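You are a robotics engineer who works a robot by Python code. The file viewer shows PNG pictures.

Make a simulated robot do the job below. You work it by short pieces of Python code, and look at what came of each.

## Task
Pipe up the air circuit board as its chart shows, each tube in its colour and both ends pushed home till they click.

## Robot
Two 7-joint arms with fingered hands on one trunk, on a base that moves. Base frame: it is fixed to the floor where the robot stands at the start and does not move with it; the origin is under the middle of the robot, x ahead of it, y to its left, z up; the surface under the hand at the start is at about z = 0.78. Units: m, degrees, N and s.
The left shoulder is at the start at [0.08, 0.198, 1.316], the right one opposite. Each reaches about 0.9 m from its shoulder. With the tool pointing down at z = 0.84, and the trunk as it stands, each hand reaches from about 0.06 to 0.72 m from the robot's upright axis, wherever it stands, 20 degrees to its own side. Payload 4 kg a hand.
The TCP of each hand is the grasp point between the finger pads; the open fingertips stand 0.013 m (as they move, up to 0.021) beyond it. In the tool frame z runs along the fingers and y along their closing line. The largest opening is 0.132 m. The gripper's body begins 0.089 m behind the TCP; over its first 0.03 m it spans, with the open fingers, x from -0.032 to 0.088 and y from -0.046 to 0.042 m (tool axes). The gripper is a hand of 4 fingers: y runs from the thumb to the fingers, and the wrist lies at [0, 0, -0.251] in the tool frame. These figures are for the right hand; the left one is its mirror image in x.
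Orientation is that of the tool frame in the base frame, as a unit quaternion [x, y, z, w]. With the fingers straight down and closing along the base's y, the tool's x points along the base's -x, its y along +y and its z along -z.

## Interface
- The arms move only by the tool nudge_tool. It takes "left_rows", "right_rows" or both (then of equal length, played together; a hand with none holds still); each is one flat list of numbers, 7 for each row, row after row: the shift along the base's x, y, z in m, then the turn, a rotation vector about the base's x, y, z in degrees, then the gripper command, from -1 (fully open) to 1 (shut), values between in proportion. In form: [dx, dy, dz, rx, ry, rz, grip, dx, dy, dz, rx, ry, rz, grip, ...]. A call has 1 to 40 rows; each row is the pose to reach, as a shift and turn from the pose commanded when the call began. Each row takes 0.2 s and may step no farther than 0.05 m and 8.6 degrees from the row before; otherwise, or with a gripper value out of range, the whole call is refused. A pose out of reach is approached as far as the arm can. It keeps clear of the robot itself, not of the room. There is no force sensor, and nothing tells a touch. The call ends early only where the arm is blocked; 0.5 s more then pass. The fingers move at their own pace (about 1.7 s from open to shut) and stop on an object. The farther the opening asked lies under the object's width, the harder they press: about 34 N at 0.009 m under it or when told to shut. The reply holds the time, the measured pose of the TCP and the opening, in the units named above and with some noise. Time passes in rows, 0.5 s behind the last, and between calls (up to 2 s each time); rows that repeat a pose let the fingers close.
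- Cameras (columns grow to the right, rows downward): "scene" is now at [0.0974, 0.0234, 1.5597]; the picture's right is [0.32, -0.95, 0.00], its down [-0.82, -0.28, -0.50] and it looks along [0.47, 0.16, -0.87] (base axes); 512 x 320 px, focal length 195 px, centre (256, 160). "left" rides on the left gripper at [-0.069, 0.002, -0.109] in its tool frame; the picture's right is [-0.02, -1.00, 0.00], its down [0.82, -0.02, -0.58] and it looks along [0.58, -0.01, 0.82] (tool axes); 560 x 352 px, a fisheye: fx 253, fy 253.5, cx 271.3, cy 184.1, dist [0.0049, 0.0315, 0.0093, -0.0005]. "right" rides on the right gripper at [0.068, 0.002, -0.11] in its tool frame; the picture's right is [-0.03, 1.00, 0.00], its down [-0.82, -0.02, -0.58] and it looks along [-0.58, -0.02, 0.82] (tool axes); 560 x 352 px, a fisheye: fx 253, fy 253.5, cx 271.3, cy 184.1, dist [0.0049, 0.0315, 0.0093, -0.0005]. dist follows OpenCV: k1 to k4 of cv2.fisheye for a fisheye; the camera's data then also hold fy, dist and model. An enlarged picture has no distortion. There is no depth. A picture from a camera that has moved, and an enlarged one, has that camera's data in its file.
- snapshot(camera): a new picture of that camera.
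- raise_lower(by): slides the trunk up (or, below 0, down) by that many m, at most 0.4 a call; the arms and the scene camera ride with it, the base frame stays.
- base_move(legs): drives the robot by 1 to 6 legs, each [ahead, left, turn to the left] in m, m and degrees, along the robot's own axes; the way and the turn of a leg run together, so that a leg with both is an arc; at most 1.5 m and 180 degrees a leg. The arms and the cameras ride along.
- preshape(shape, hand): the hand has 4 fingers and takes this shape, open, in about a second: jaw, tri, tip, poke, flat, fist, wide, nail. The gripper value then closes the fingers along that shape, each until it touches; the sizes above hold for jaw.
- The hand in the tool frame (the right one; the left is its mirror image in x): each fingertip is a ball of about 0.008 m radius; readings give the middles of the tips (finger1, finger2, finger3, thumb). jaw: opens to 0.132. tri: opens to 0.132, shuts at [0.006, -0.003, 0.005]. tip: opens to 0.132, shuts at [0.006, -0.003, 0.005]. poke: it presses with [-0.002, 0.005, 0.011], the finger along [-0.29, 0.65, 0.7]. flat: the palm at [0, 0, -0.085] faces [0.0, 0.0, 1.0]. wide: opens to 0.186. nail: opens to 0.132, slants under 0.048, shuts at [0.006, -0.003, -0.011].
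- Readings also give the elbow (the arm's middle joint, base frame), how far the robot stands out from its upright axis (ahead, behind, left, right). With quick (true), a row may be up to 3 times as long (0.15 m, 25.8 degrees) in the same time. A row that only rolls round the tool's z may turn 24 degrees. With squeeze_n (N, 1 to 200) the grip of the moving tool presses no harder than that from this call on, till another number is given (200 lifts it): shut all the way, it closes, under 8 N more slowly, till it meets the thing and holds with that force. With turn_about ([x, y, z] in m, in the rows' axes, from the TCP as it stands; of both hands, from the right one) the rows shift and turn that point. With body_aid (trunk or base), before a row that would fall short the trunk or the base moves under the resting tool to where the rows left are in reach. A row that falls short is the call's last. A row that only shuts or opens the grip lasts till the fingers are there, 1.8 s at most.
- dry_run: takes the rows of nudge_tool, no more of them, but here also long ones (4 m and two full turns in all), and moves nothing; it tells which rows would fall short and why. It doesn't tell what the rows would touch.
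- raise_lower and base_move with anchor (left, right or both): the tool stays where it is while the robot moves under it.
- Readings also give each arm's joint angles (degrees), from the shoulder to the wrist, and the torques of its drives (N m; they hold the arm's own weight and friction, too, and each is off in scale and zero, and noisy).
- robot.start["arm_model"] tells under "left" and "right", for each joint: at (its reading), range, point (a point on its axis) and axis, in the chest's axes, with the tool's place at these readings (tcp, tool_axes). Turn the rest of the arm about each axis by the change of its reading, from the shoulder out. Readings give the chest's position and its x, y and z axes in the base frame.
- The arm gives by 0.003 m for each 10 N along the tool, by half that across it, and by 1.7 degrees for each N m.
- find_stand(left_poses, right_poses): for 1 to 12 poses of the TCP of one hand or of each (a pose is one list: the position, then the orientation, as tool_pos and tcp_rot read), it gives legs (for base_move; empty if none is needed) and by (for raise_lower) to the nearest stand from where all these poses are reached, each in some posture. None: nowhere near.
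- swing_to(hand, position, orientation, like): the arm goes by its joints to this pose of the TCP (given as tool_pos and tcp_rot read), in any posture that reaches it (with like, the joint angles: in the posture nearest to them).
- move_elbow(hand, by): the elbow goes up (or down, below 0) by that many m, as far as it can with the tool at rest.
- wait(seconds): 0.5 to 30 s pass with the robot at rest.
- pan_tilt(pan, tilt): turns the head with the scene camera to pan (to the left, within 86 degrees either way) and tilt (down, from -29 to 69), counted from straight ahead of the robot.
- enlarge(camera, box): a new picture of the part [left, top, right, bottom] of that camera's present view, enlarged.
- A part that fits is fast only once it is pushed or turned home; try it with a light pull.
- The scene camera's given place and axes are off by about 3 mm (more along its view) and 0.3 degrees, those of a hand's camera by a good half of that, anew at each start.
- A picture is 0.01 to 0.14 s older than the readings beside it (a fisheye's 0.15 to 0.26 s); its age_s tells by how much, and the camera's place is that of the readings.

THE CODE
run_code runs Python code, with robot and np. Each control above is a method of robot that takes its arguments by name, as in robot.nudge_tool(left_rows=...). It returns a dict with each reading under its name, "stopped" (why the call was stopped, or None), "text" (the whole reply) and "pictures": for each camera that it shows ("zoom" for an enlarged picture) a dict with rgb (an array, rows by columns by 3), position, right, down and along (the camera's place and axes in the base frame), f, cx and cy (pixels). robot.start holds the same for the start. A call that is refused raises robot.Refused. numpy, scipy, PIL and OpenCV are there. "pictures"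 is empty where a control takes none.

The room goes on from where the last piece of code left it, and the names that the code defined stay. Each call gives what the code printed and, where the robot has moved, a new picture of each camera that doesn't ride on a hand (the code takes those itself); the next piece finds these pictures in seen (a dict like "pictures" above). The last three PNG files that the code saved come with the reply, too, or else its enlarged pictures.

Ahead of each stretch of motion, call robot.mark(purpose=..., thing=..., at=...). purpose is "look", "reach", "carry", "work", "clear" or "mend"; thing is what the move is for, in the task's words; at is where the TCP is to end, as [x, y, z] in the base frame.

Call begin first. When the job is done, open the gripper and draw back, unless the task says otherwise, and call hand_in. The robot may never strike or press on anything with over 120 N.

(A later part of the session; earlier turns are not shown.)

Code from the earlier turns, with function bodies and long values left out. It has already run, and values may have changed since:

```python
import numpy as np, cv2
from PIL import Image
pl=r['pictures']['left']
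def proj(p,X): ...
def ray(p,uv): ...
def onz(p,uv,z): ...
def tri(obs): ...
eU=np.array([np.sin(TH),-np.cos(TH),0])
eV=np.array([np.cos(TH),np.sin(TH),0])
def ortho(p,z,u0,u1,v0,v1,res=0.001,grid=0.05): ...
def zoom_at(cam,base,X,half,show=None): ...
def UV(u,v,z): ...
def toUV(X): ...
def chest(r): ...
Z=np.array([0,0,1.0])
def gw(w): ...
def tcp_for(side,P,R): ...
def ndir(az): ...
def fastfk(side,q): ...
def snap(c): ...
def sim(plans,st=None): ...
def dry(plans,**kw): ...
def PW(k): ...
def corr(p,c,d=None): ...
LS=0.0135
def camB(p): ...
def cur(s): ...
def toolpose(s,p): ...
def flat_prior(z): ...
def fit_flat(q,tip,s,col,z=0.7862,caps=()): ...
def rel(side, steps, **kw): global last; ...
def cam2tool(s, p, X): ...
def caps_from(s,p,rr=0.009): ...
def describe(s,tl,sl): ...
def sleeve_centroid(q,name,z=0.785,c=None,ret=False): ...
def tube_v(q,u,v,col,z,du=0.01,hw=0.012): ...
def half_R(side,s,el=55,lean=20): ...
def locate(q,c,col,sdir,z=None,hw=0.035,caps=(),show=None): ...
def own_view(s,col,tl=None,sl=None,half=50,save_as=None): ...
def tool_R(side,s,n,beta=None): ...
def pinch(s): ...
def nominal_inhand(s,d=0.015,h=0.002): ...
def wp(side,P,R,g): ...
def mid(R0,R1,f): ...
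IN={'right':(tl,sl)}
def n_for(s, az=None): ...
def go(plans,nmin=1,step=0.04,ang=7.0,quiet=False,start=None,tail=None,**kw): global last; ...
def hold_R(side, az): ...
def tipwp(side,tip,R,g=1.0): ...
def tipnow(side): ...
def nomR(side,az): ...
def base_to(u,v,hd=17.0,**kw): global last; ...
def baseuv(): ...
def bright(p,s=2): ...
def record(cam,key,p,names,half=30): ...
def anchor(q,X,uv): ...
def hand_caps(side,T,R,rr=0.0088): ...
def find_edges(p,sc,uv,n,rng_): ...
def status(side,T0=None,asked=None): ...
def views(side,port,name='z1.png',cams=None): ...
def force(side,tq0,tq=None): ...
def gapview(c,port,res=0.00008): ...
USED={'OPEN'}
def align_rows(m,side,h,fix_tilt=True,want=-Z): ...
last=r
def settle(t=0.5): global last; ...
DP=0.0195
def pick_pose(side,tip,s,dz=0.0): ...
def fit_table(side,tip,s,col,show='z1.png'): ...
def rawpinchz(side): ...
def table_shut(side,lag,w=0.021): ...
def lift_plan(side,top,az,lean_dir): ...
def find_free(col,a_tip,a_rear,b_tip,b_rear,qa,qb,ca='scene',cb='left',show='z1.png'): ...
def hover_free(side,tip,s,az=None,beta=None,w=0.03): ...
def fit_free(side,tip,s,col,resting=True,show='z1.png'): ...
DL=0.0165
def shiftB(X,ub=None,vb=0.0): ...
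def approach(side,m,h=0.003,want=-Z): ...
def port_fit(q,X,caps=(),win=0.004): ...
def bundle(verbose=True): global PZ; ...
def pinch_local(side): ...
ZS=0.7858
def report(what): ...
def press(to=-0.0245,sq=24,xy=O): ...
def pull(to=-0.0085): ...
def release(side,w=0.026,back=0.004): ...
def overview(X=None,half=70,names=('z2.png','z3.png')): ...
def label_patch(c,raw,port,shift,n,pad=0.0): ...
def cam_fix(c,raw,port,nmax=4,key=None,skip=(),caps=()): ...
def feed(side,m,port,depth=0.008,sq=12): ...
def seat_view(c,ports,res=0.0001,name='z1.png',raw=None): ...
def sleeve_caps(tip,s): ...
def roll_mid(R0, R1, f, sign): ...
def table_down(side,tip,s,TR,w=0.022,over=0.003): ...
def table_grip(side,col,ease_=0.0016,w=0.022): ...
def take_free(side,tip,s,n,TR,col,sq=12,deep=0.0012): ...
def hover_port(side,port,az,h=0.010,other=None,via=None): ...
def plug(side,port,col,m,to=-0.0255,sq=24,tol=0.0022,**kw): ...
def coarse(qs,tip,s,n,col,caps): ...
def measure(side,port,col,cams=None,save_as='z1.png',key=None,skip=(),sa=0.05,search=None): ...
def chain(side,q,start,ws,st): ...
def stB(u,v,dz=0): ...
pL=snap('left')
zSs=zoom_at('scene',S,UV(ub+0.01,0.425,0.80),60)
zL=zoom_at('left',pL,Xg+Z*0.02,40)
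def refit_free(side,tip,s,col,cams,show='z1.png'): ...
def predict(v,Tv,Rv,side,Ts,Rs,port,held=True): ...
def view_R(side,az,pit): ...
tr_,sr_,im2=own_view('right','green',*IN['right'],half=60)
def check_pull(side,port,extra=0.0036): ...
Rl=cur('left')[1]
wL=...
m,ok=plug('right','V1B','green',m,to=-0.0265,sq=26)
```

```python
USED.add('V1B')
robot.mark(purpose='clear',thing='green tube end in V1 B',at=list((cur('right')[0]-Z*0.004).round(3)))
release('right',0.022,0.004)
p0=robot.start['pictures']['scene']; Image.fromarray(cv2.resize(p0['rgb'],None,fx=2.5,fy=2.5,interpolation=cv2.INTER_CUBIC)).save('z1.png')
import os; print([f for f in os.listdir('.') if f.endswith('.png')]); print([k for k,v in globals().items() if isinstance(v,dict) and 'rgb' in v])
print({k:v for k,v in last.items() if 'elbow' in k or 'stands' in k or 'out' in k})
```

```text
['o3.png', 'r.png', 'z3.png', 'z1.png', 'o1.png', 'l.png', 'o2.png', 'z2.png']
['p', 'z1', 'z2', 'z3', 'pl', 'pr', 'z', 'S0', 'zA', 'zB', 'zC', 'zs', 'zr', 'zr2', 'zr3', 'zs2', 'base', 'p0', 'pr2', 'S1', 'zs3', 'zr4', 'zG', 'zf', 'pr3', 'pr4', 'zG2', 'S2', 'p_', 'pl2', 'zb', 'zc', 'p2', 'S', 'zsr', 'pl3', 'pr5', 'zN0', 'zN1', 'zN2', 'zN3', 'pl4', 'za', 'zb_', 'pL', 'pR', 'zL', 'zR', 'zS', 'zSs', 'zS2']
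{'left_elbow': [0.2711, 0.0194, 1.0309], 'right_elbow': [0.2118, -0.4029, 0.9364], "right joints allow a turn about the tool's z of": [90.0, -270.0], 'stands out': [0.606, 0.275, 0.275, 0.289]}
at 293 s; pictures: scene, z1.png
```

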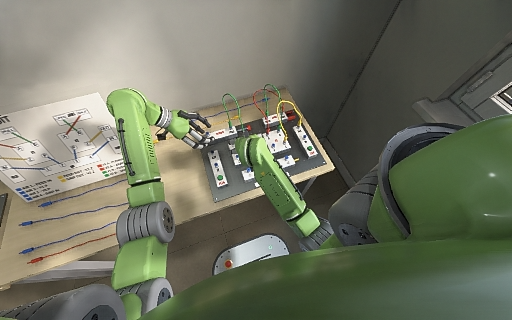

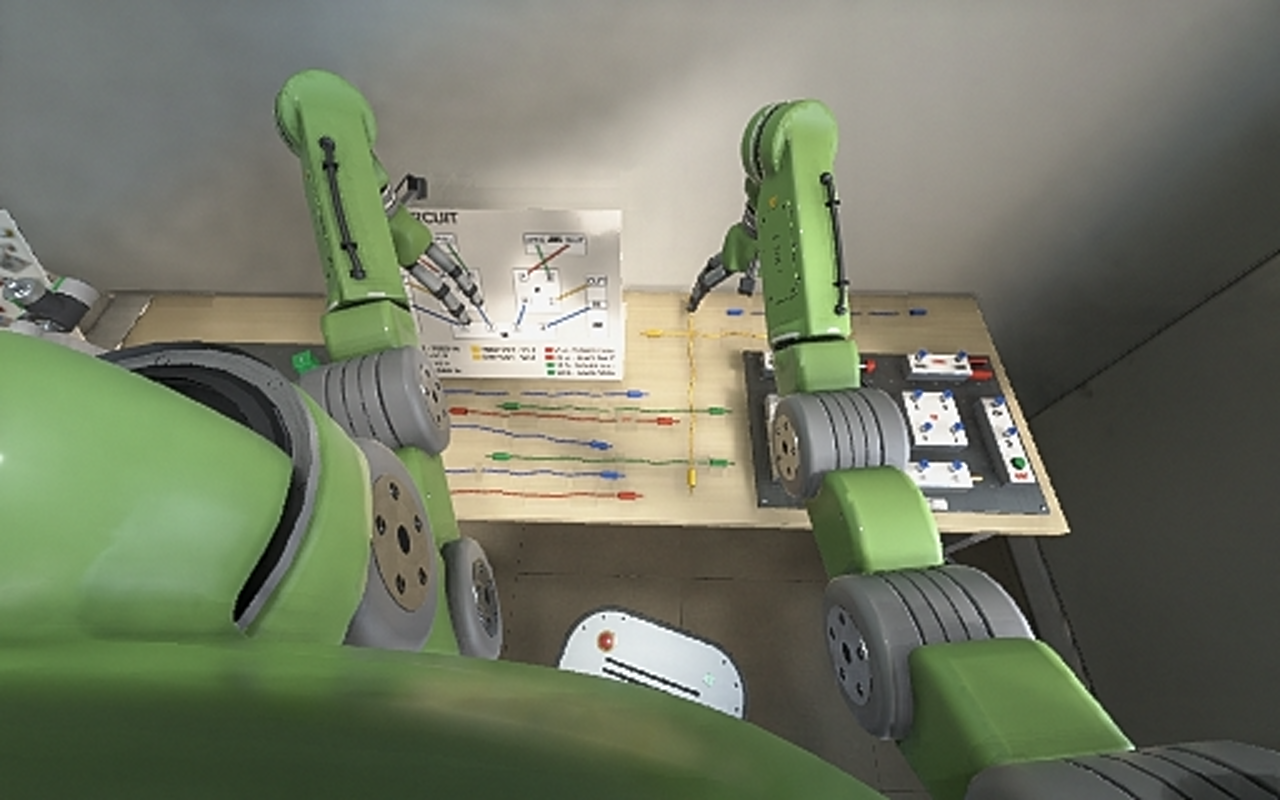

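```python
for px in [(40,118),(28,131),(20,112)]:
    d=ray(p0,px); o=p0['position']; print(px,[toUV(o+d*((v-toUV(o)[1])/(d@eV))).round(2) for v in (0.3,0.45,0.6)])
Rr=cur('right')[1]; X=PW('V1B')
wR=[wp('right',X+ndir(-97)*0.025+Z*0.045,Rr,gw(0.024)),wp('right',UV(0.385,0.45,0.90),Rr,gw(0.024))]
wL=[wp('left',UV(0.045,0.49,0.90),nomR('left',200),gw(0.034))]
qR,ms,eR=chain('right',last['right_joint angles'],cur('right'),wR,chest(last)); print(ms,qR.round())
qL,ms,eL=chain('left',last['left_joint angles'],cur('left'),wL,chest(last)); print(ms,qL.round())
cp,cR=chest(last); t,r,P,A=fastfk('left',qL); print('left joints rel. base',[(toUV(cp+cR@x)-np.r_[baseuv(),0]).round(2) for x in P[[1,3,5]]])
tipP=UV(-0.012+0.0275,0.362,ZS); sP=eU
for u,v in [(-0.10,-0.09),(-0.10,-0.12),(-0.06,-0.12),(-0.13,-0.10)]:
    st,d=stB(u,v); T1,R1=pick_pose('right',tipP+sP*0.028,sP,0.022); T2,R2=pick_pose('right',tipP+sP*0.028,sP,0)
    ws=[wp('right',UV(0.03,0.36,0.865),mid(eR[1],R1,0.7),gw(0.024)),(T1,R1,gw(0.022)),(T2,R2,gw(0.022))]
    q,ms,e=chain('right',qR,(eR[0]+d,eR[1]),ws,st); print(u,v,ms,q.round())
    top=UV(u+0.19,0.362,1.035); P0=T2+R2.apply(pinch_local('right')); Pm=P0+(top-P0)*np.array([0.4,0.4,0.3])
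    q,ms,e=chain('right',q,e,[wp('right',Pm,half_R('right',eU,el=45,lean=12),1.0),wp('right',top,nomR('right',-80),1.0)],st); print('   lift',ms,q.round())
```

```text
(40, 118) [array([-0.32,  0.3 ,  1.34]), array([-0.56,  0.45,  1.17]), array([-0.8,  0.6,  1. ])]
(28, 131) [array([-0.37,  0.3 ,  1.31]), array([-0.65,  0.45,  1.11]), array([-0.93,  0.6 ,  0.92])]
(20, 112) [array([-0.33,  0.3 ,  1.35]), array([-0.59,  0.45,  1.19]), array([-0.84,  0.6 ,  1.03])]
[30, 33, 27] [-25. -37.  37. 120. 128. 103.  84.]
[27, 25, 23, 21, 19, 17, 17] [  24.  -20.   68.   69.  101. -147. -105.]
left joints rel. base [array([-0.19,  0.08,  1.25]), array([-0.22,  0.17,  1.01]), array([-0.33,  0.43,  1.11])]
-0.1 -0.09 [28, 30, 33, 35, 34, 28, 24, 21, 19, 16, 13, 10, 8, 8, 8, 9, 10, 12, 14, 15] [-37.   1.  54.  31.  76. 149. -33.]
   lift [16, 18, 20, 22, 23, 24, 25, 24, 23, 22, 22, 22, 22, 22, 22, 23, 23, 24, 25, 26, 25] [  2. -31.  57. 122. 137. 138.  30.]
-0.1 -0.12 [28, 31, 34, 36, 34, 29, 25, 22, 20, 18, 16, 14, 13, 13, 14, 15, 15, 16, 18, 19] [-35.  10.  45.  30.  79. 145. -31.]
   lift [20, 21, 23, 24, 25, 26, 26, 26, 25, 24, 23, 23, 23, 23, 23, 24, 24, 25, 25, 26, 26] [  2. -25.  55. 116. 137. 138.  30.]
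-0.06 -0.12 [28, 31, 35, 37, 33, 28, 24, 21, 19, 17, 15, 13, 12, 12, 12, 12, 12, 13, 15, 16] [-38.  18.  38.  28.  78. 148. -30.]
   lift [16, 18, 21, 23, 24, 26, 26, 26, 25, 24, 23, 23, 23, 23, 23, 24, 24, 25, 25, 26, 26] [  2. -25.  55. 116. 137. 138.  30.]
-0.13 -0.1 [28, 30, 33, 35, 35, 29, 25, 22, 20, 18, 16, 14, 12, 12, 12, 13, 14, 16, 18, 19] [-33.  -1.  54.  34.  78. 145. -34.]
   lift [20, 21, 23, 24, 25, 25, 26, 25, 24, 23, 22, 22, 22, 22, 22, 23, 23, 24, 25, 26, 26] [  2. -29.  57. 120. 137. 138.  30.]
at 293 s; pictures: none, as the robot has not moved
```

```python
ims=[]
for k in ['p','S0','S1','S2','p_','p2','base','pl','pl2','pl3','pl4','pr']:
    q=globals()[k]; im=cv2.resize(q['rgb'],(480,300)).copy(); cv2.putText(im,k+' '+str(toUV(q['position']).round(2)),(5,20),0,0.55,(255,255,0),2); ims.append(im)
Image.fromarray(np.vstack([np.hstack(ims[i:i+3]) for i in range(0,12,3)])).save('z1.png')
```

```text
at 293 s; pictures: z1.png
```

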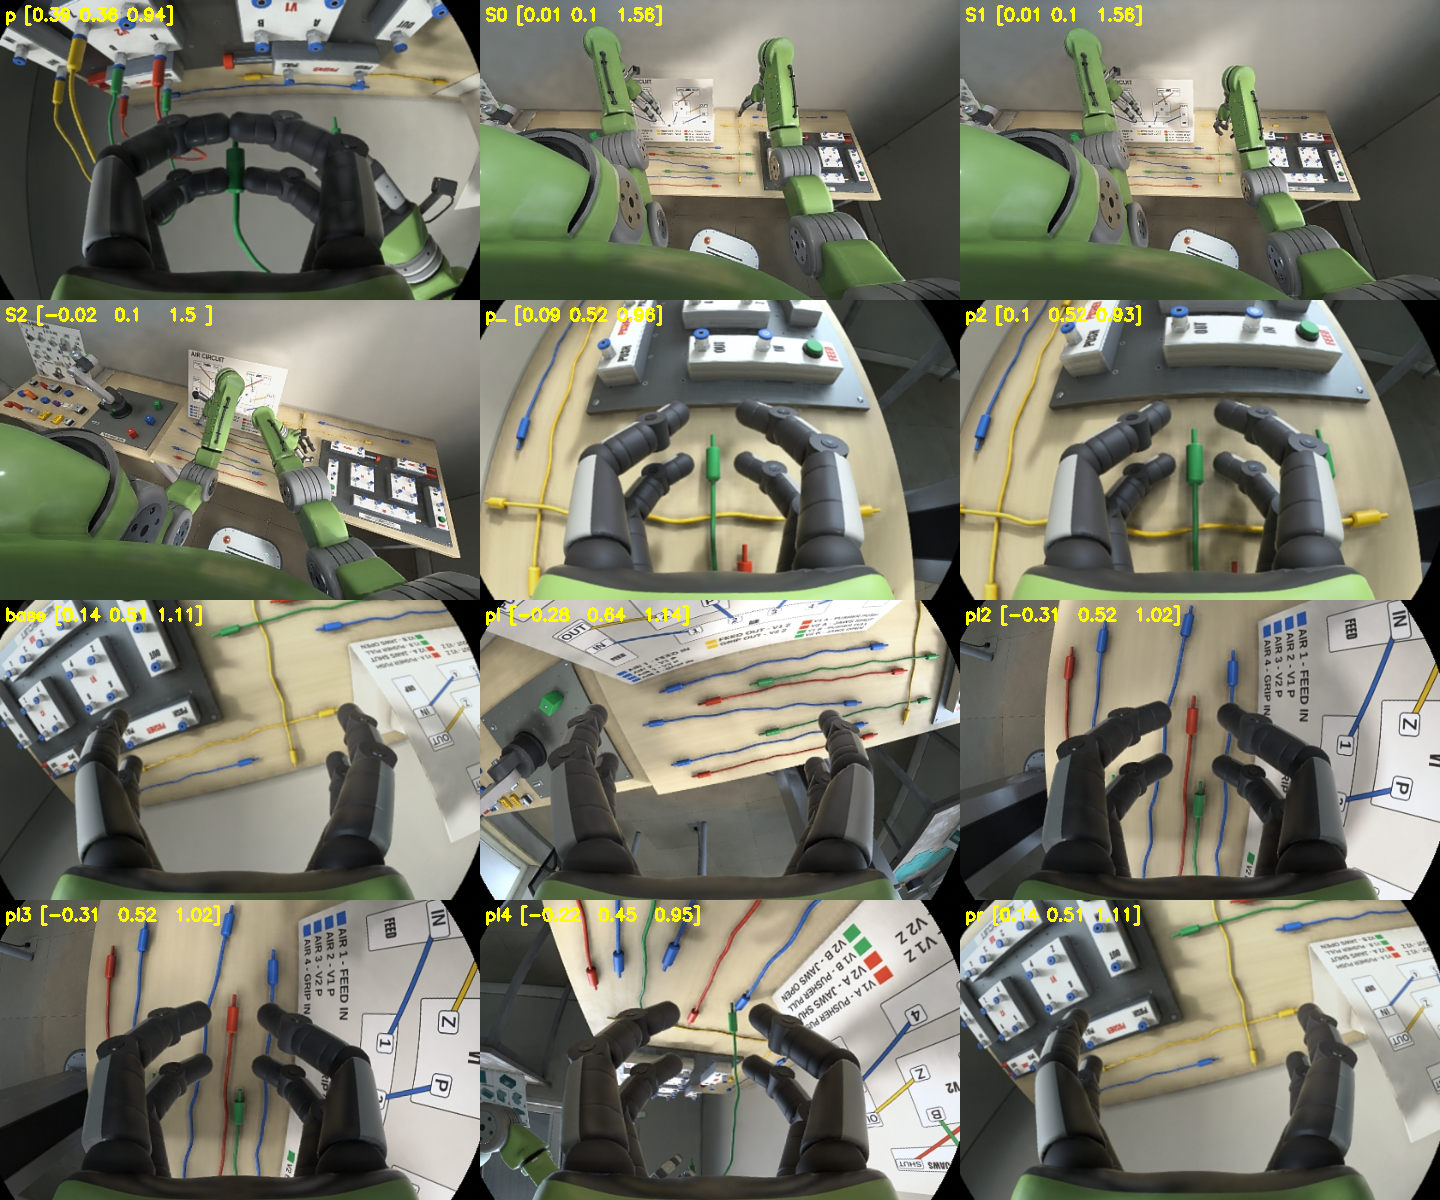

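```python
ims=[]
for q in (pl,robot.start['pictures']['right']):
    im=np.clip((q['rgb']/255.)**0.6*255,0,255).astype(np.uint8); im=cv2.resize(im,None,fx=2.2,fy=2.2,interpolation=cv2.INTER_CUBIC)
    for u in np.arange(-0.6,0.81,0.2):
        for v in np.arange(-0.8,0.3,0.2):
            X=UV(u,v,0); w=X-q['position']
            if w@q['along']<0.1*np.linalg.norm(w): continue
            x,y=np.array(proj(q,X))*2.2; cv2.circle(im,(int(x),int(y)),3,(255,0,255),-1)
            if abs(v+0.4)<0.01 or abs(v)<0.01: cv2.putText(im,'%.1f,%.1f'%(u,v),(int(x)-25,int(y)-5),0,0.4,(255,255,0),1)
    ims.append(im)
Image.fromarray(np.vstack(ims)).save('z1.png')
```

```text
at 293 s; pictures: z1.png
```

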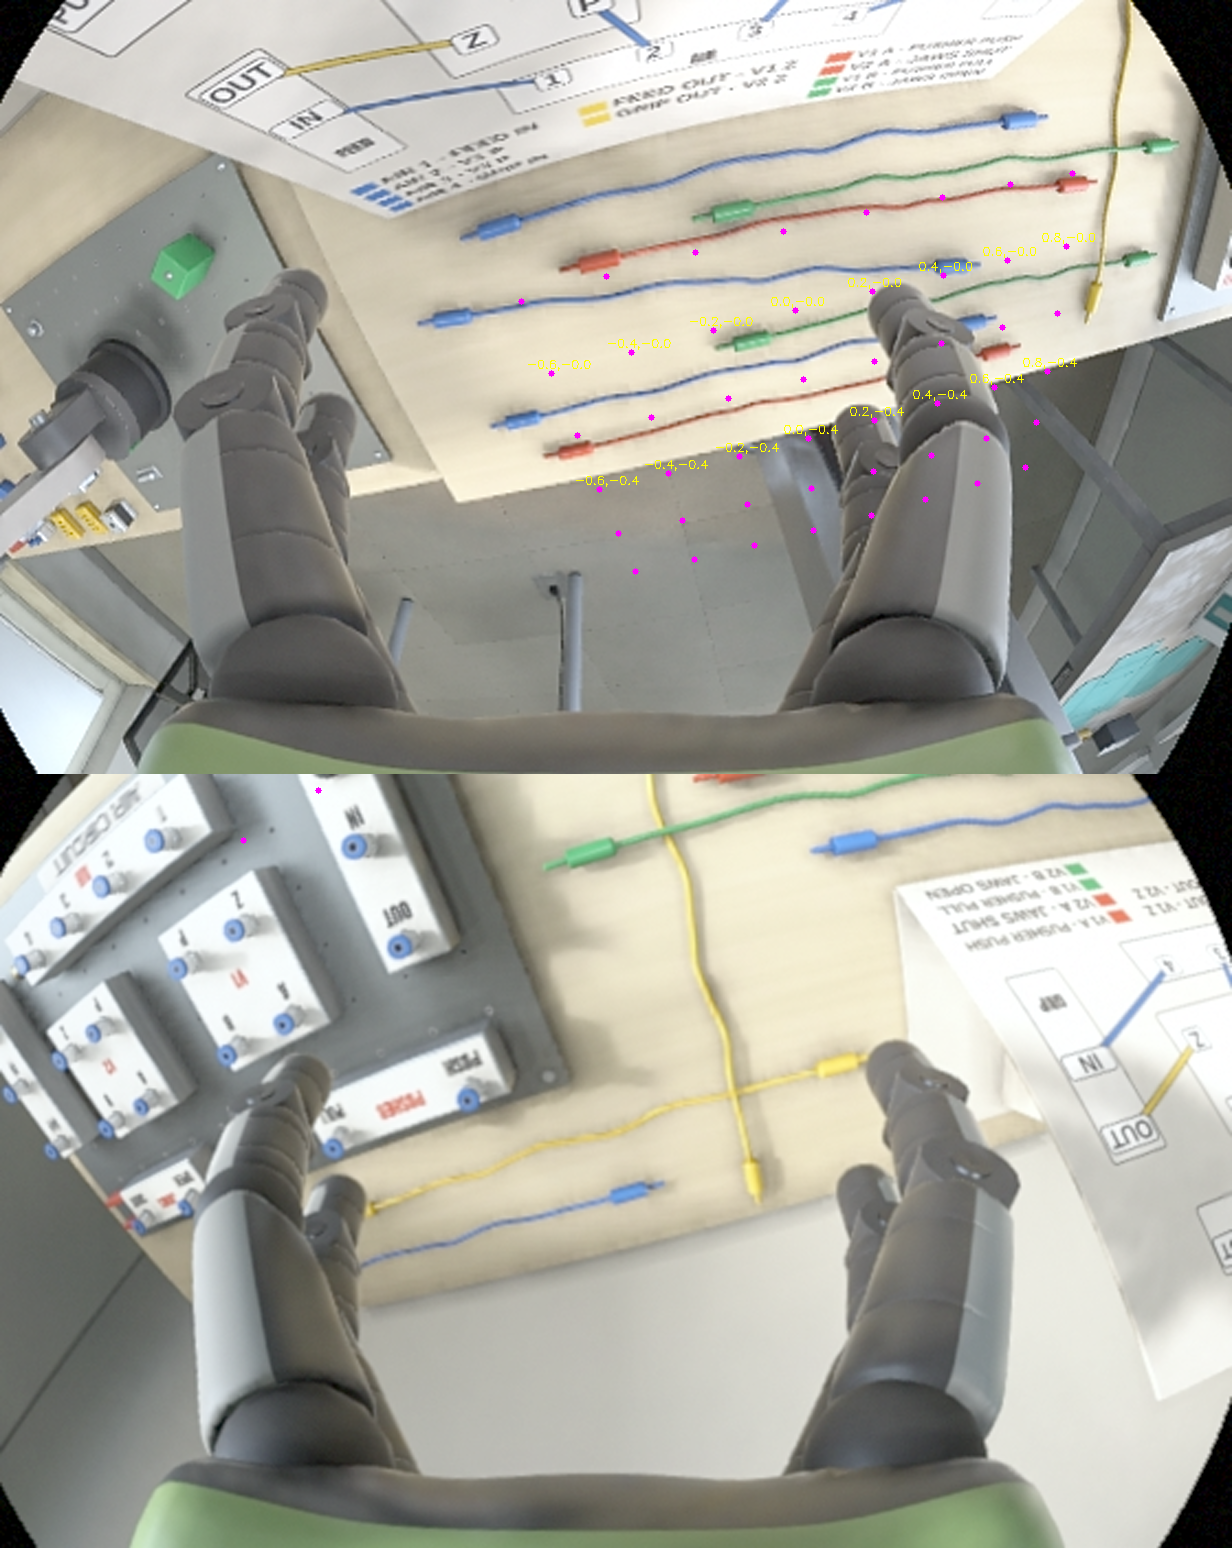

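```python
plan={'right':wR,'left':wL}
robot.mark(purpose='clear',thing='green tube',at=list(wR[-1][0].round(3)))
assert dry(plan,step=0.03,ang=6); go(plan,step=0.03,ang=6,quiet=True)
robot.mark(purpose='reach',thing='red tube',at=list(pick_pose('right',tipP+sP*0.028,sP,0.022)[0].round(3)))
base_to(-0.10,-0.11); print(baseuv())
S=snap('scene'); q=corr(zoom_at('scene',S,UV(-0.03,0.38,ZS),42),'scene')
tipP,sP=locate(q,(-0.012,0.362),'red',eU); tipB3,sB3=locate(q,(-0.042,0.397),'blue',eU,hw=0.03)
Image.fromarray(ortho(q,ZS,-0.10,0.06,0.31,0.47,0.00025,0.01)).save('z1.png')
overview(UV(0.35,0.53,0.9),60,['z2.png'])
```

```text
9 rows: every row is in reach
t 297.6 stopped None base [-0.1375, 0.0619, 16.8] chest z 1.2494
  left uv [-0.2968  0.3783  0.9153] w 0.0335 q [23.9, -23.1, 73.7, 65.0, 99.9, -145.7, -107.1]
  right uv [0.0346 0.3255 0.8832] w 0.0229 q [-24.7, -39.1, 40.8, 118.5, 128.2, 102.1, 83.8]
[-0.10233062 -0.11075334]
Traceback (most recent call last):
  File "code161", line 7, in <module>
    tipP,sP=locate(q,(-0.012,0.362),'red',eU); tipB3,sB3=locate(q,(-0.042,0.397),'blue',eU,hw=0.03)
            ~~~~~~^^^^^^^^^^^^^^^^^^^^^^^^^^^
  File "code44", line 8, in locate
    n,lab,st,ce=cv2.connectedComponentsWithStats(m); assert n>1,'no sleeve'
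                                                            ^^^
AssertionError: no sleeve
at 298 s; pictures: scene, 1042_zoom.png
```

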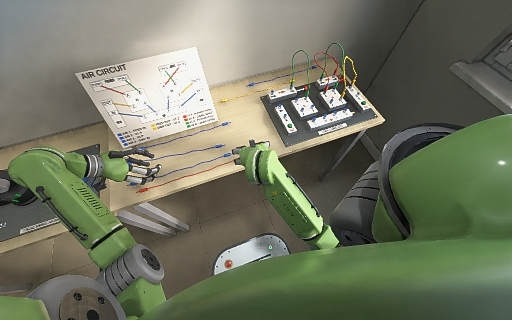

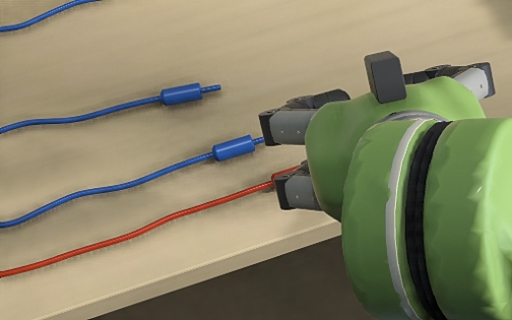

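```python
q=corr(zSs,'scene'); tipP,sP=locate(q,(-0.012,0.362),'red',eU); tipB3,sB3=locate(q,(-0.042,0.397),'blue',eU,hw=0.03); tipB2,sB2=locate(q,(-0.064,0.451),'blue',eU,hw=0.03); tipB1,sB1=locate(q,(-0.002,0.554),'blue',eU,hw=0.03)
Image.fromarray(ortho(q,ZS,-0.12,0.06,0.30,0.48,0.00025,0.01)).save('z1.png')
```

```text
sleeve tip [0.0135 0.359  0.7858] az -1.3 [59] 0.0 area 203
sleeve tip [-0.0169  0.3943  0.7858] az -2.1 [59] 0.0 area 345
sleeve tip [-0.0375  0.4459  0.7858] az -8.9 [59] 0.0 area 353
sleeve tip [0.0239 0.5537 0.7858] az -0.5 [59] 0.0 area 378
at 298 s; pictures: z1.png
```

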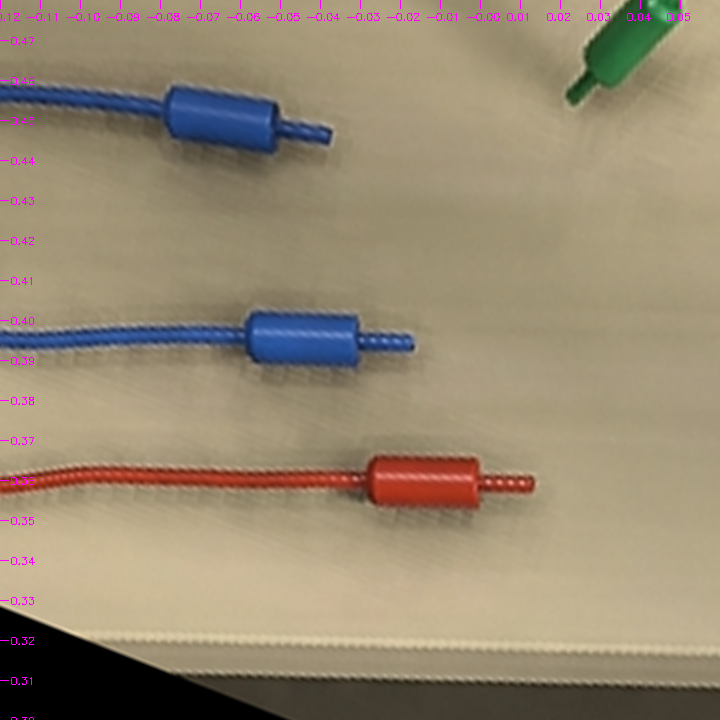

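```python
FW=DP+LS-0.005
T1,R1=pick_pose('right',tipP+sP*FW,sP,0.022); R0=cur('right')[1]
plan={'right':[wp('right',UV(0.025,0.352,0.865),mid(R0,R1,0.7),gw(0.024)),(T1,R1,gw(0.02))]}
sim(plan); assert dry(plan); go(plan); settle()
tipP,sP,TR,info=fit_table('right',tipP,sP,'red')
p=snap('right'); Image.fromarray(cv2.resize(p['rgb'],None,fx=2,fy=2,interpolation=cv2.INTER_CUBIC)).save('z2.png')
```

```text
right 20 [29, 31, 34, 35, 34, 29, 25, 22, 20, 18, 15, 13, 11, 10, 11, 12, 13, 13, 14, 13] [-35.   4.  54.  29.  74. 151. -37.]
20 rows: every row is in reach
t 302.1 stopped None base [-0.1376, 0.0619, 16.7] chest z 1.249
  right uv [0.0296 0.3583 0.8174] w 0.0206 q [-34.7, 2.6, 65.4, 15.0, 80.9, 143.5, -27.6]
sleeve tip [0.0138 0.3596 0.7858] az -1.7 [57] 0.02 [-1.] cam-reading [-1.1  1.1 -0.2]
at 303 s; pictures: scene, z1.png, z2.png
```

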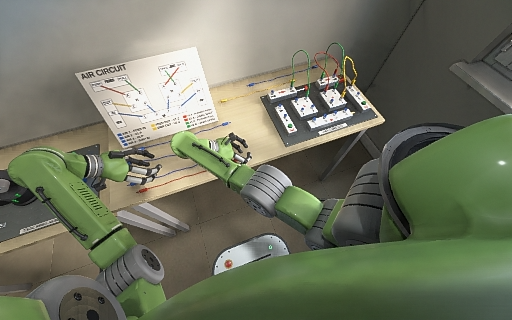

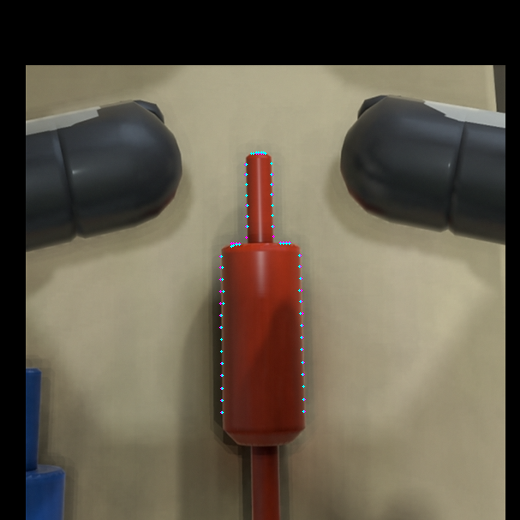

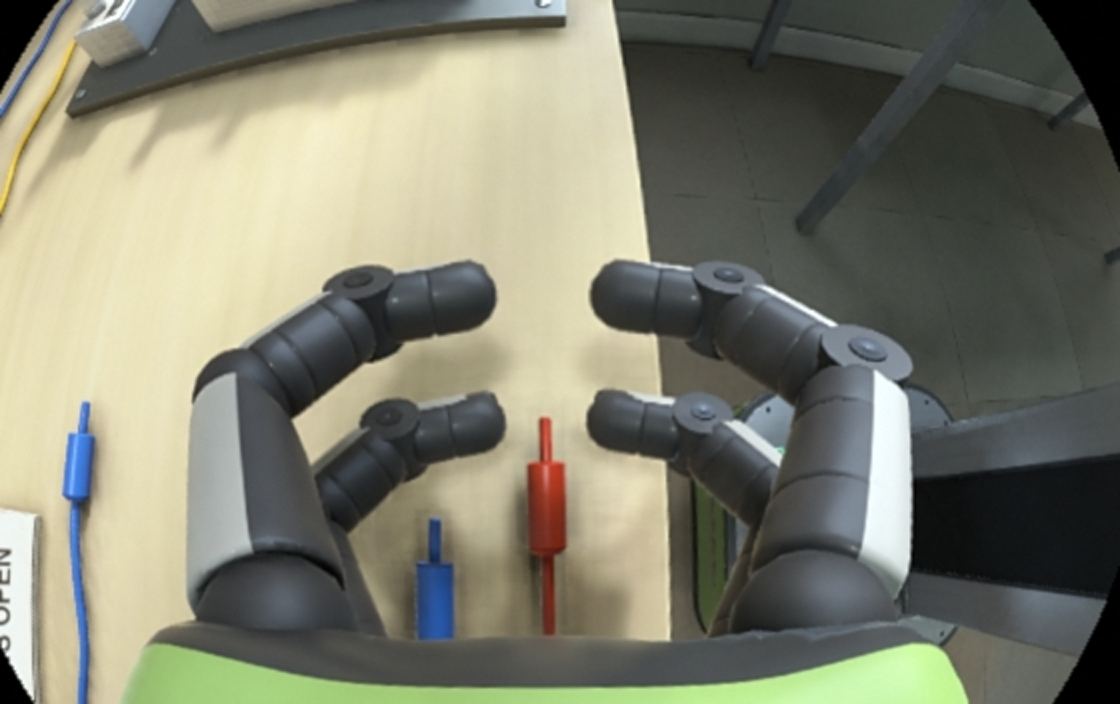

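```python
FW=DP-0.0025
dz,F=table_down('right',tipP+sP*FW,sP,TR,w=0.02,over=0.002)
if dz<0.0015:
    robot.mark(purpose='work',thing='red tube, drawn clear of the blue one',at=list((cur('right')[0]+sP*0.03).round(3)))
    rel('right',[(Z*0.0012,gw(0.02)),(Z*0.0012,1.0)],squeeze_n=5); print('tips',[t[1] for t in last['right_fingertips']])
    D=sP*0.03+eV*0.003
    rel('right',[(D*0.2+Z*0.002,1.0),(D*0.6+Z*0.003,1.0),(D*0.9+Z*0.003,1.0),(D+Z*0.002,1.0),(D+Z*0.002,gw(0.022))])
    robot.mark(purpose='reach',thing='red tube',at=list((cur('right')[0]-sP*FW).round(3)))
    rel('right',[(-sP*FW*0.4+Z*0.004,gw(0.022)),(-sP*FW*0.85+Z*0.006,gw(0.022)),(-sP*FW+Z*0.007,gw(0.022))]); settle()
    tipP,sP,TR,info=fit_table('right',tipP+D,sP,'red')
    p=snap('right'); Image.fromarray(cv2.resize(p['rgb'],None,fx=2,fy=2,interpolation=cv2.INTER_CUBIC)).save('z2.png')
```

```text
down: pinch raw z 0.7899 err [-2.2  1.2  2.9] force [-3.9  2.6 -8. ] tips [0.0175, 0.0183, -0.0178, -0.0184] None
tips [0.0047, 0.0116, -0.012, -0.0067]
sleeve tip [0.0421 0.3604 0.7858] az -1.2 [55] 0.03 [-1.54] cam-reading [-0.7 -2.2  1.5]
at 309 s; pictures: scene, z1.png, z2.png
```

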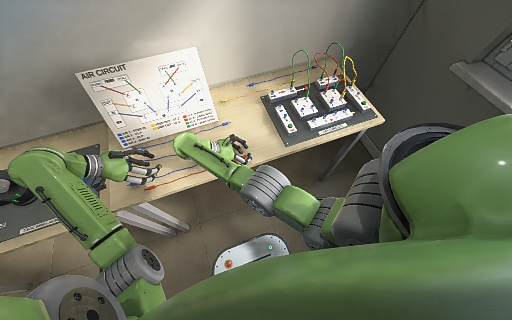

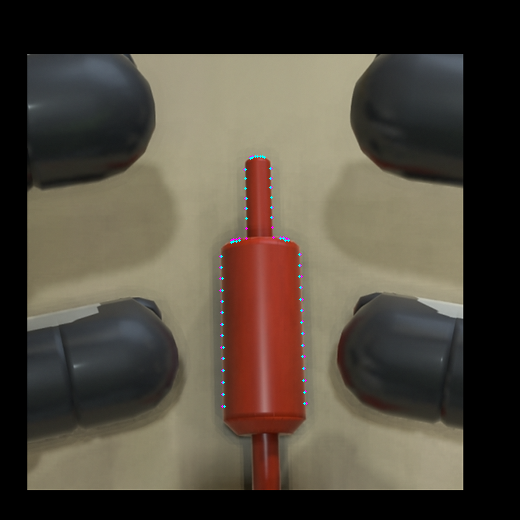

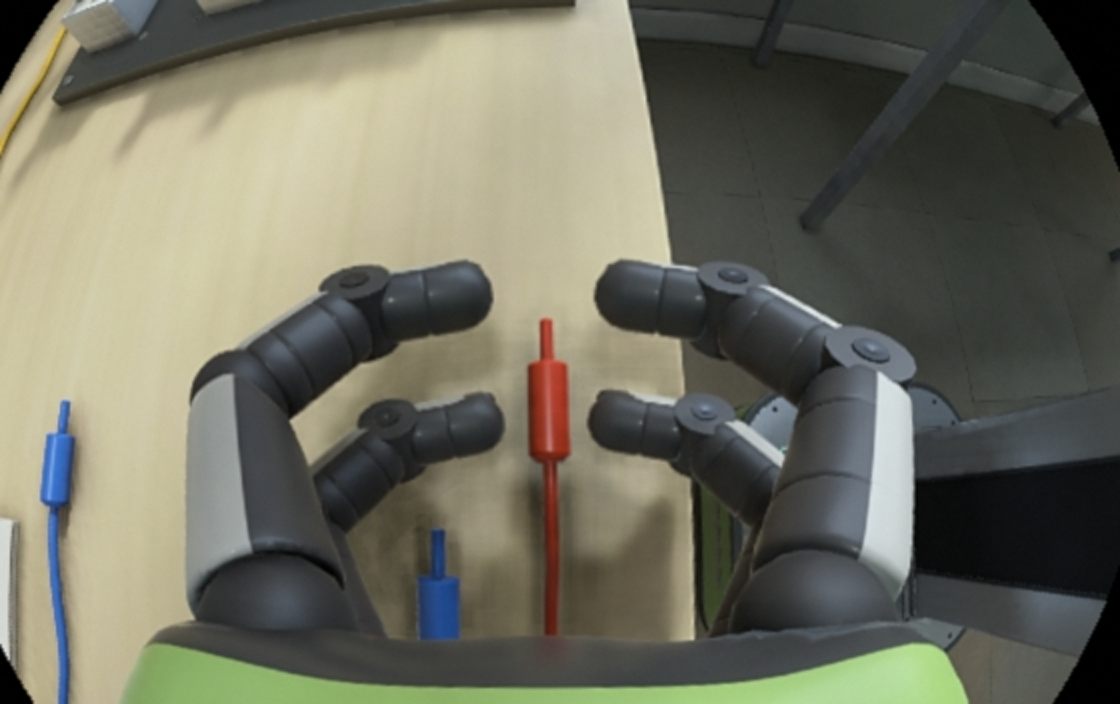

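```python
dz,F=table_down('right',tipP,sP,TR)
if dz<0.0009: table_grip('right','red')
```

```text
down: pinch raw z 0.7901 err [ 1.3 -1.3  4.2] force [-1.4 -0.2 -7.6] tips [0.0192, 0.0186, -0.0174, -0.0191] None
at 311 s; pictures: scene
```

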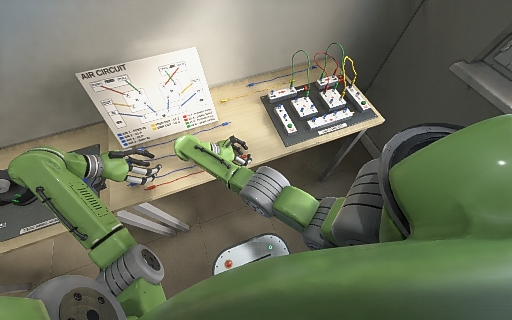

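```python
p=snap('right'); T,R=toolpose('right',p); z=zoom_at('right',p,T+R.apply(pinch_local('right')),110); Image.fromarray(cv2.resize(z['rgb'],None,fx=1.6,fy=1.6,interpolation=cv2.INTER_CUBIC)).save('z2.png')
print('cam pinch',toUV(T+R.apply(pinch_local('right'))).round(4),'tool y',toUV(R.apply([0,1,0])).round(3))
own_view('right','red',*nominal_inhand('right',DP,0.003)[:2],half=60,save_as='z1.png');
```

```text
cam pinch [0.0097 0.3617 0.7873] tool y [-0.018 -1.    -0.001]
right d=20.1 below=6.0 y=-0.6 pitch=3.8 yaw=0.0 [55] 0.12 [-0.4]
at 311 s; pictures: z2.png, z1.png
```

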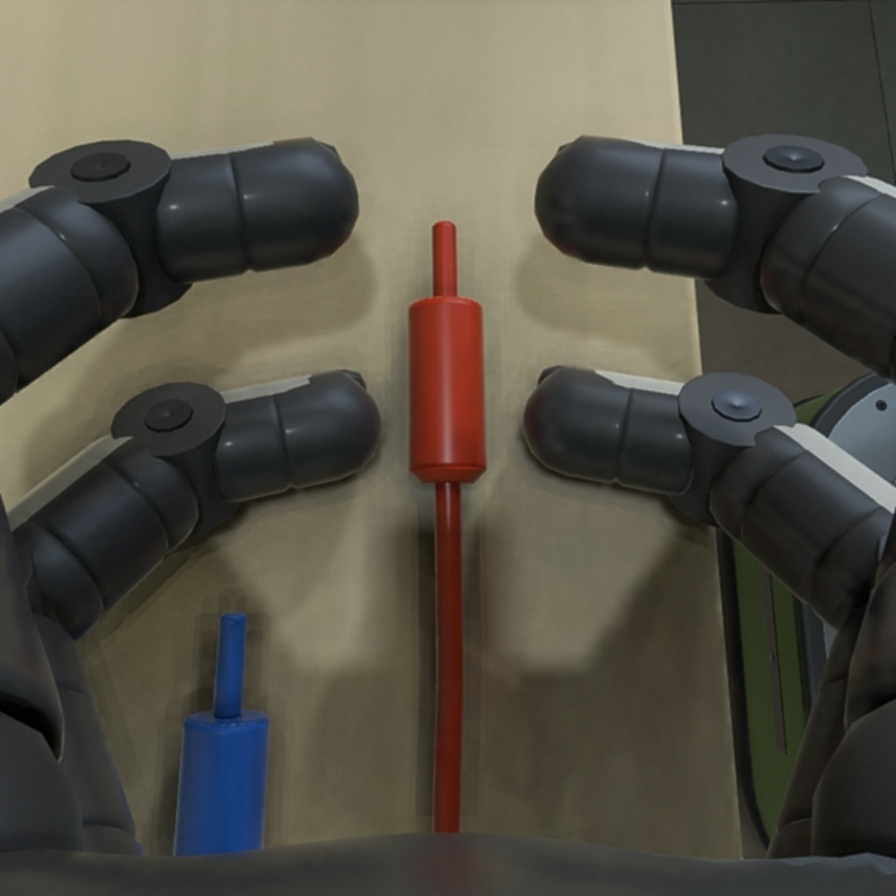

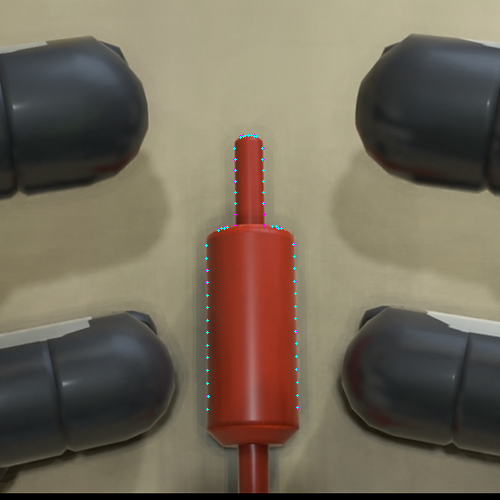

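```python
table_grip('right','red',ease_=0.0018)
```

```text
shut: pinch raw z 0.7899 tips [0.0047, 0.0127, -0.0122, -0.0079]
tips [0.0056, 0.0127, -0.0122, -0.0062]
right d=20.7 below=4.4 y=0.1 pitch=-1.9 yaw=-0.0 [26] 0.12 [-0.07]
at 313 s; pictures: scene, z1.png
```

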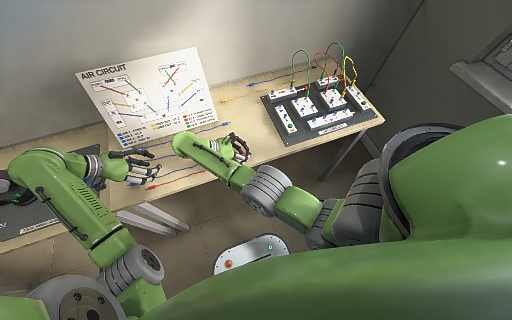

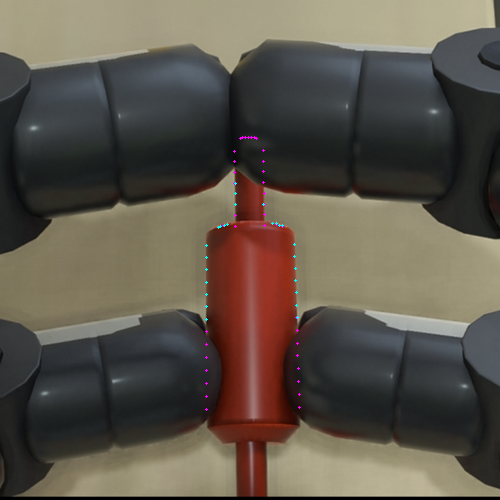

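```python
ub=baseuv()[0]; top=UV(ub+0.20,0.352,1.035)
plan=lift_plan('right',top,-80,eU); robot.mark(purpose='carry',thing='red tube',at=list(plan['right'][-1][0].round(3)))
sim(plan); assert dry(plan,step=0.025,ang=6.5); go(plan,step=0.025,ang=6.5); settle()
print(last['right_fingertips'])
def free_views(X):
    global pL,S,zSs,zL
    pL=snap('left'); S=snap('scene'); zSs=zoom_at('scene',S,X,45); zL=zoom_at('left',pL,X,60)
    Image.fromarray(zSs['rgb']).save('z1.png'); Image.fromarray(zL['rgb']).save('z2.png'); print(zSs['rgb'].shape,zL['rgb'].shape)
free_views(UV(ub+0.02,0.375,0.80))
```

```text
right 21 [18, 18, 20, 21, 22, 23, 23, 23, 22, 21, 21, 21, 21, 21, 21, 22, 22, 23, 24, 25, 25] [  6. -28.  56. 119. 139. 139.  27.]
23 rows: every row is in reach
t 318.5 stopped None base [-0.1375, 0.0619, 16.7] chest z 1.2468
  right uv [0.0989 0.3482 1.0137] w 0.0021 q [6.0, -40.2, 70.5, 111.1, 145.1, 128.7, 32.3]
[[0.0182, 0.0056, -0.0123], [-0.0184, 0.0127, -0.0105], [-0.0184, -0.0112, -0.0109], [0.0184, -0.0062, -0.0104]]
(320, 512, 3) (560, 560, 3)
at 319 s; pictures: scene, z1.png, z2.png
```

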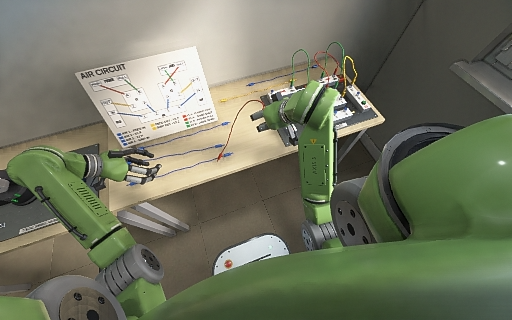

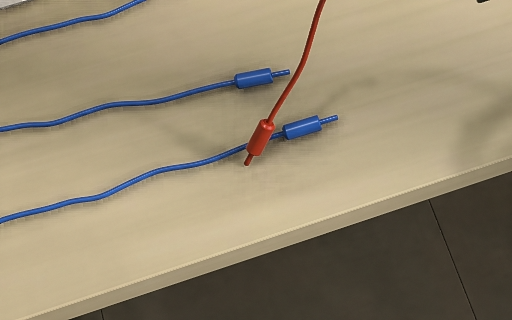

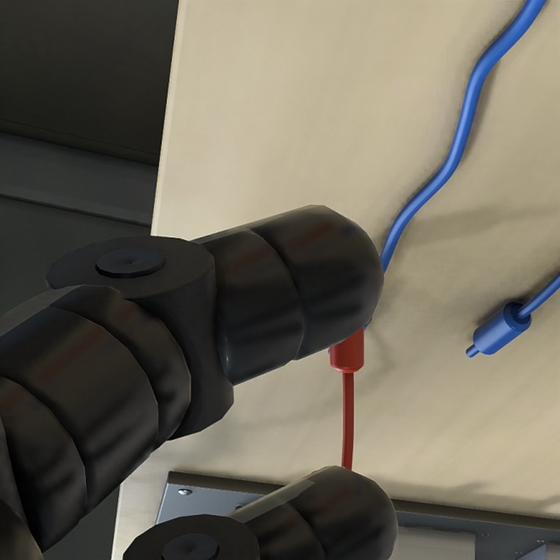

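```python
qS=corr(zSs,'scene'); tipL=onz(qS,(246,165),0.7805); Xr,res=tri([(qS,(269,121)),(corr(zL,'left'),(348,370))]); sL=(tipL-Xr); print(np.linalg.norm(sL),res); sL/=np.linalg.norm(sL); print(toUV(tipL),toUV(sL))
tipL,sL,_=refit_free('left',tipL,sL,'red',['left','right','scene'])
plan,nL=hover_free('left',tipL,sL); sim(plan); print(dry(plan))
```

```text
0.0418241264523364 [0.00034938 0.00034938]
[-0.09113121  0.38351375  0.7805    ] [-0.61912855 -0.2324188  -0.75010755]
free end [-0.0909  0.3848  0.7814] [-0.6   -0.182 -0.779] moved [0.2 1.2 0.9] [4, 49, 53] 0.38 [ 0.02 -0.9  -0.08]
tool dir [-0.01 -0.   -1.  ] n [-0.75 -0.23  0.63]
left 8 [18, 20, 21, 21, 21, 22, 25, 26] [ -27.    4.   57.   47.   52. -138.  -82.]
8 rows: every row is in reach
True
at 319 s; pictures: scene, z1.png
```

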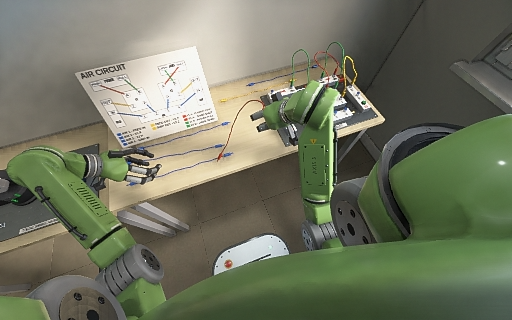

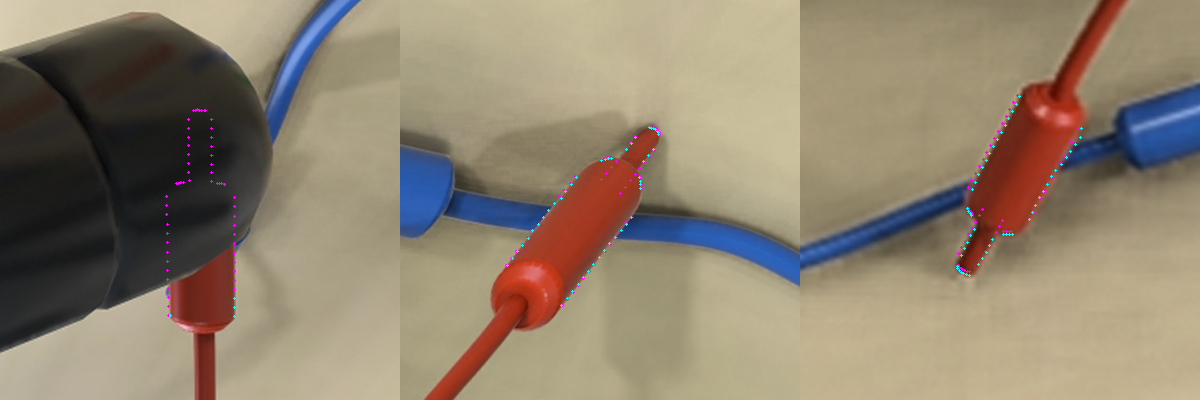

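```python
robot.mark(purpose='reach',thing='red tube, other end',at=list(plan['left'][-1][0].round(3)))
go(plan); settle(); s_a=sL.copy()
tipL,sL,TR=fit_free('left',tipL,sL,'red')
```

```text
t 321.7 stopped None base [-0.1376, 0.0619, 16.7] chest z 1.2471
  left uv [-0.0742  0.3934  0.8341] w 0.0295 q [-26.8, 3.3, 57.7, 46.7, 52.5, -138.9, -81.8]
free end [-0.0906  0.3838  0.7812] [-0.666 -0.24  -0.706] moved [ 0.3 -0.9 -0.2] [55] 0.13 [-0.46] cam-reading [-0.7 -0.   1.5]
at 322 s; pictures: scene, z1.png
```

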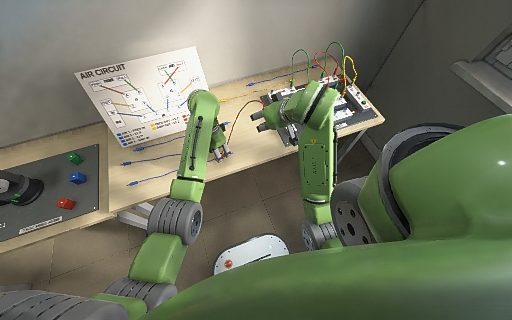

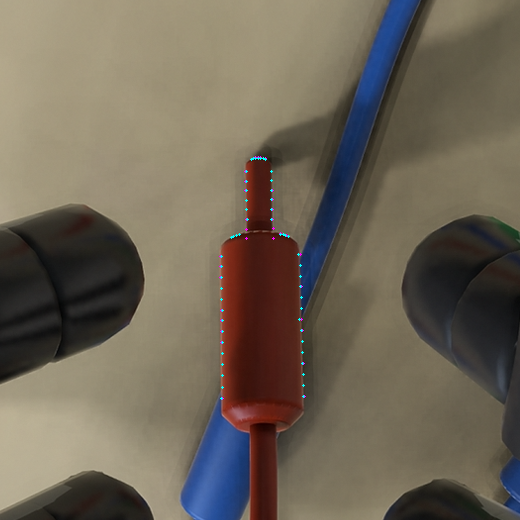

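```python
def take_free2(side,tip,s,TR,col,tilt=None,sq=12,deep=0.0005,w=0.024):
    n=n_for(s); P=tip-s*(LS+DL)-n*deep; s2=s
    if tilt is not None:
        h=np.array([s[0],s[1],0]); h/=np.linalg.norm(h); s2=h*np.sin(np.radians(tilt))-Z*np.cos(np.radians(tilt))
    R1=tool_R(side,s2,n_for(s2))
    r=go({side:[wp(side,P,R1,gw(w))]},nmin=4,start={side:TR},tail={side:1.0},squeeze_n=sq,quiet=True); print('tips',[t[1] for t in r[side+'_fingertips']])
    tl,sl=R1.inv().apply(tip-tcp_for(side,P,R1)),R1.inv().apply(s)
    IN[side]=own_view(side,col,tl,sl,half=60,save_as='z2.png')[:2]
sA=0.7*sL+0.3*s_a; sA/=np.linalg.norm(sA); print(np.degrees(np.arccos(-sA[2])))
take_free2('left',tipL,sA,TR,'red',tilt=37)
```

```text
43.19219190617272
tips [0.0135, 0.0072, -0.0053, -0.0107]
left d=17.2 below=-0.6 y=1.5 pitch=8.6 yaw=-3.5 [42] 0.17 [-0.88]
at 325 s; pictures: scene, z2.png
```

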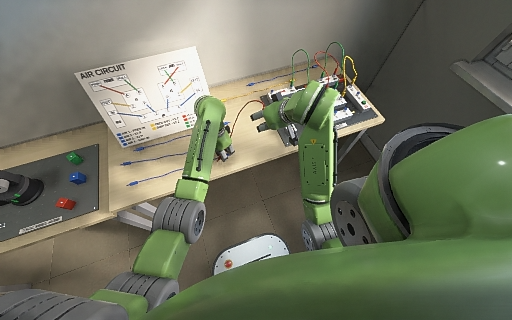

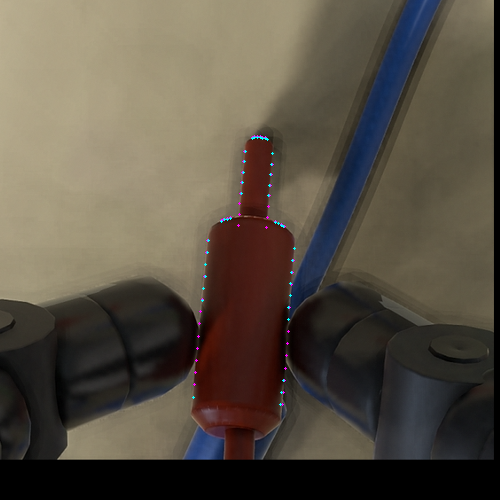

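```python
IN['left']=(IN['left'][0],IN['left'][1])
for UB,VB in [(0.20,0.01),(0.24,0.02),(0.17,0.02)]:
    st,d=stB(UB,VB)
    wL=[tipwp('left',tipnow('left')+Z*0.045+eU*0.005+eV*0.01,mid(cur('left')[1],hold_R('left',195),0.35)),tipwp('left',UV(0.215,0.595,0.885)-d,hold_R('left',195))]
    wR=[tipwp('right',UV(0.315,0.495,0.915)-d,view_R('right',-103,10))]
    qL,ms,eL=chain('left',last['left_joint angles'],cur('left'),wL,chest(last)); print(UB,VB,'L',ms,qL.round())
    q,ms,e=chain('left',qL,(eL[0]+d,eL[1]),[tipwp('left',PW('PUSH')+Z*0.01,hold_R('left',195)),tipwp('left',PW('PUSH')-Z*0.026,hold_R('left',195))],st); print('  ',ms,q.round())
    qR,ms,eR=chain('right',last['right_joint angles'],cur('right'),wR,chest(last)); print('R',ms,qR.round())
    q,ms,e=chain('right',qR,(eR[0]+d,eR[1]),[tipwp('right',PW('V1A')+Z*0.024,hold_R('right',-110)),tipwp('right',PW('V1A')-Z*0.026,hold_R('right',-110))],st); print('  ',ms,q.round())
Ts,Rs,_=tipwp('left',PW('PUSH')+Z*0.003,hold_R('left',195))
Tv,Rv,_=tipwp('right',UV(0.315,0.495,0.915),view_R('right',-103,10)); print(predict('right',Tv,Rv,'left',Ts,Rs,'PUSH'))
Ts,Rs,_=tipwp('right',PW('V1A')+Z*0.003,hold_R('right',-110))
for (u,v,z,az) in [(0.195,0.545,0.905,176),(0.195,0.545,0.89,176),(0.195,0.52,0.89,186),(0.20,0.56,0.89,169),(0.2,0.50,0.89,193)]:
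    Tv,Rv,_=wp('left',UV(u,v,z),nomR('left',az),0); print(u,v,z,az,predict('left',Tv,Rv,'right',Ts,Rs,'V1A',False))
```

```text
0.2 0.01 L [33, 33, 33, 34, 37, 39, 42, 44, 45] [  -3.   10.   41.   65.   85. -119. -105.]
   [51, 56, 52] [  -8.   18.   26.   59.   75. -102. -119.]
R [24, 25, 24, 26, 29, 31] [-33. -29.  39. 116. 115. 107.  90.]
   [33, 39, 43, 40, 39] [-23. -19.  31. 100. 125. 101.  97.]
0.24 0.02 L [33, 33, 33, 34, 35, 37, 38, 39, 39] [   2.    6.   44.   66.   90. -125. -104.]
   [46, 52, 53] [  -3.   14.   28.   62.   79. -107. -119.]
R [25, 25, 24, 28, 32, 34] [-41. -26.  40. 113. 107. 112.  93.]
   [36, 41, 46, 46, 45] [-31. -17.  31.  99. 119. 104. 101.]
0.17 0.02 L [33, 33, 33, 35, 37, 41, 44, 46, 47] [  -7.    9.   41.   67.   82. -117. -103.]
   [54, 56, 52] [ -11.   17.   26.   61.   73.  -99. -118.]
R [24, 24, 22, 23, 25, 27] [-27. -33.  39. 120. 120. 104.  88.]
   [30, 36, 39, 37, 36] [-19. -22.  32. 104. 128.  98.  94.]
... ... ... xxx OOO px [348. 104.] dist 0.286 az -85 el 24
0.195 0.545 0.905 176 ..O ... xxx xxx xxx px [266. 139.] dist 0.288 az 175 el 27
0.195 0.545 0.89 176 ... ... .x. xxx OOO px [265. 151.] dist 0.281 az 175 el 24
0.195 0.52 0.89 186 ... ... x.. xx. OOO px [265. 151.] dist 0.281 az -175 el 24
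0.2 0.56 0.89 169 ... ... .xx xxx OOO px [267. 150.] dist 0.279 az 169 el 25
0.2 0.5 0.89 193 ... ... ... xx. OOO px [268. 150.] dist 0.279 az -167 el 24
at 325 s; pictures: none, as the robot has not moved
```

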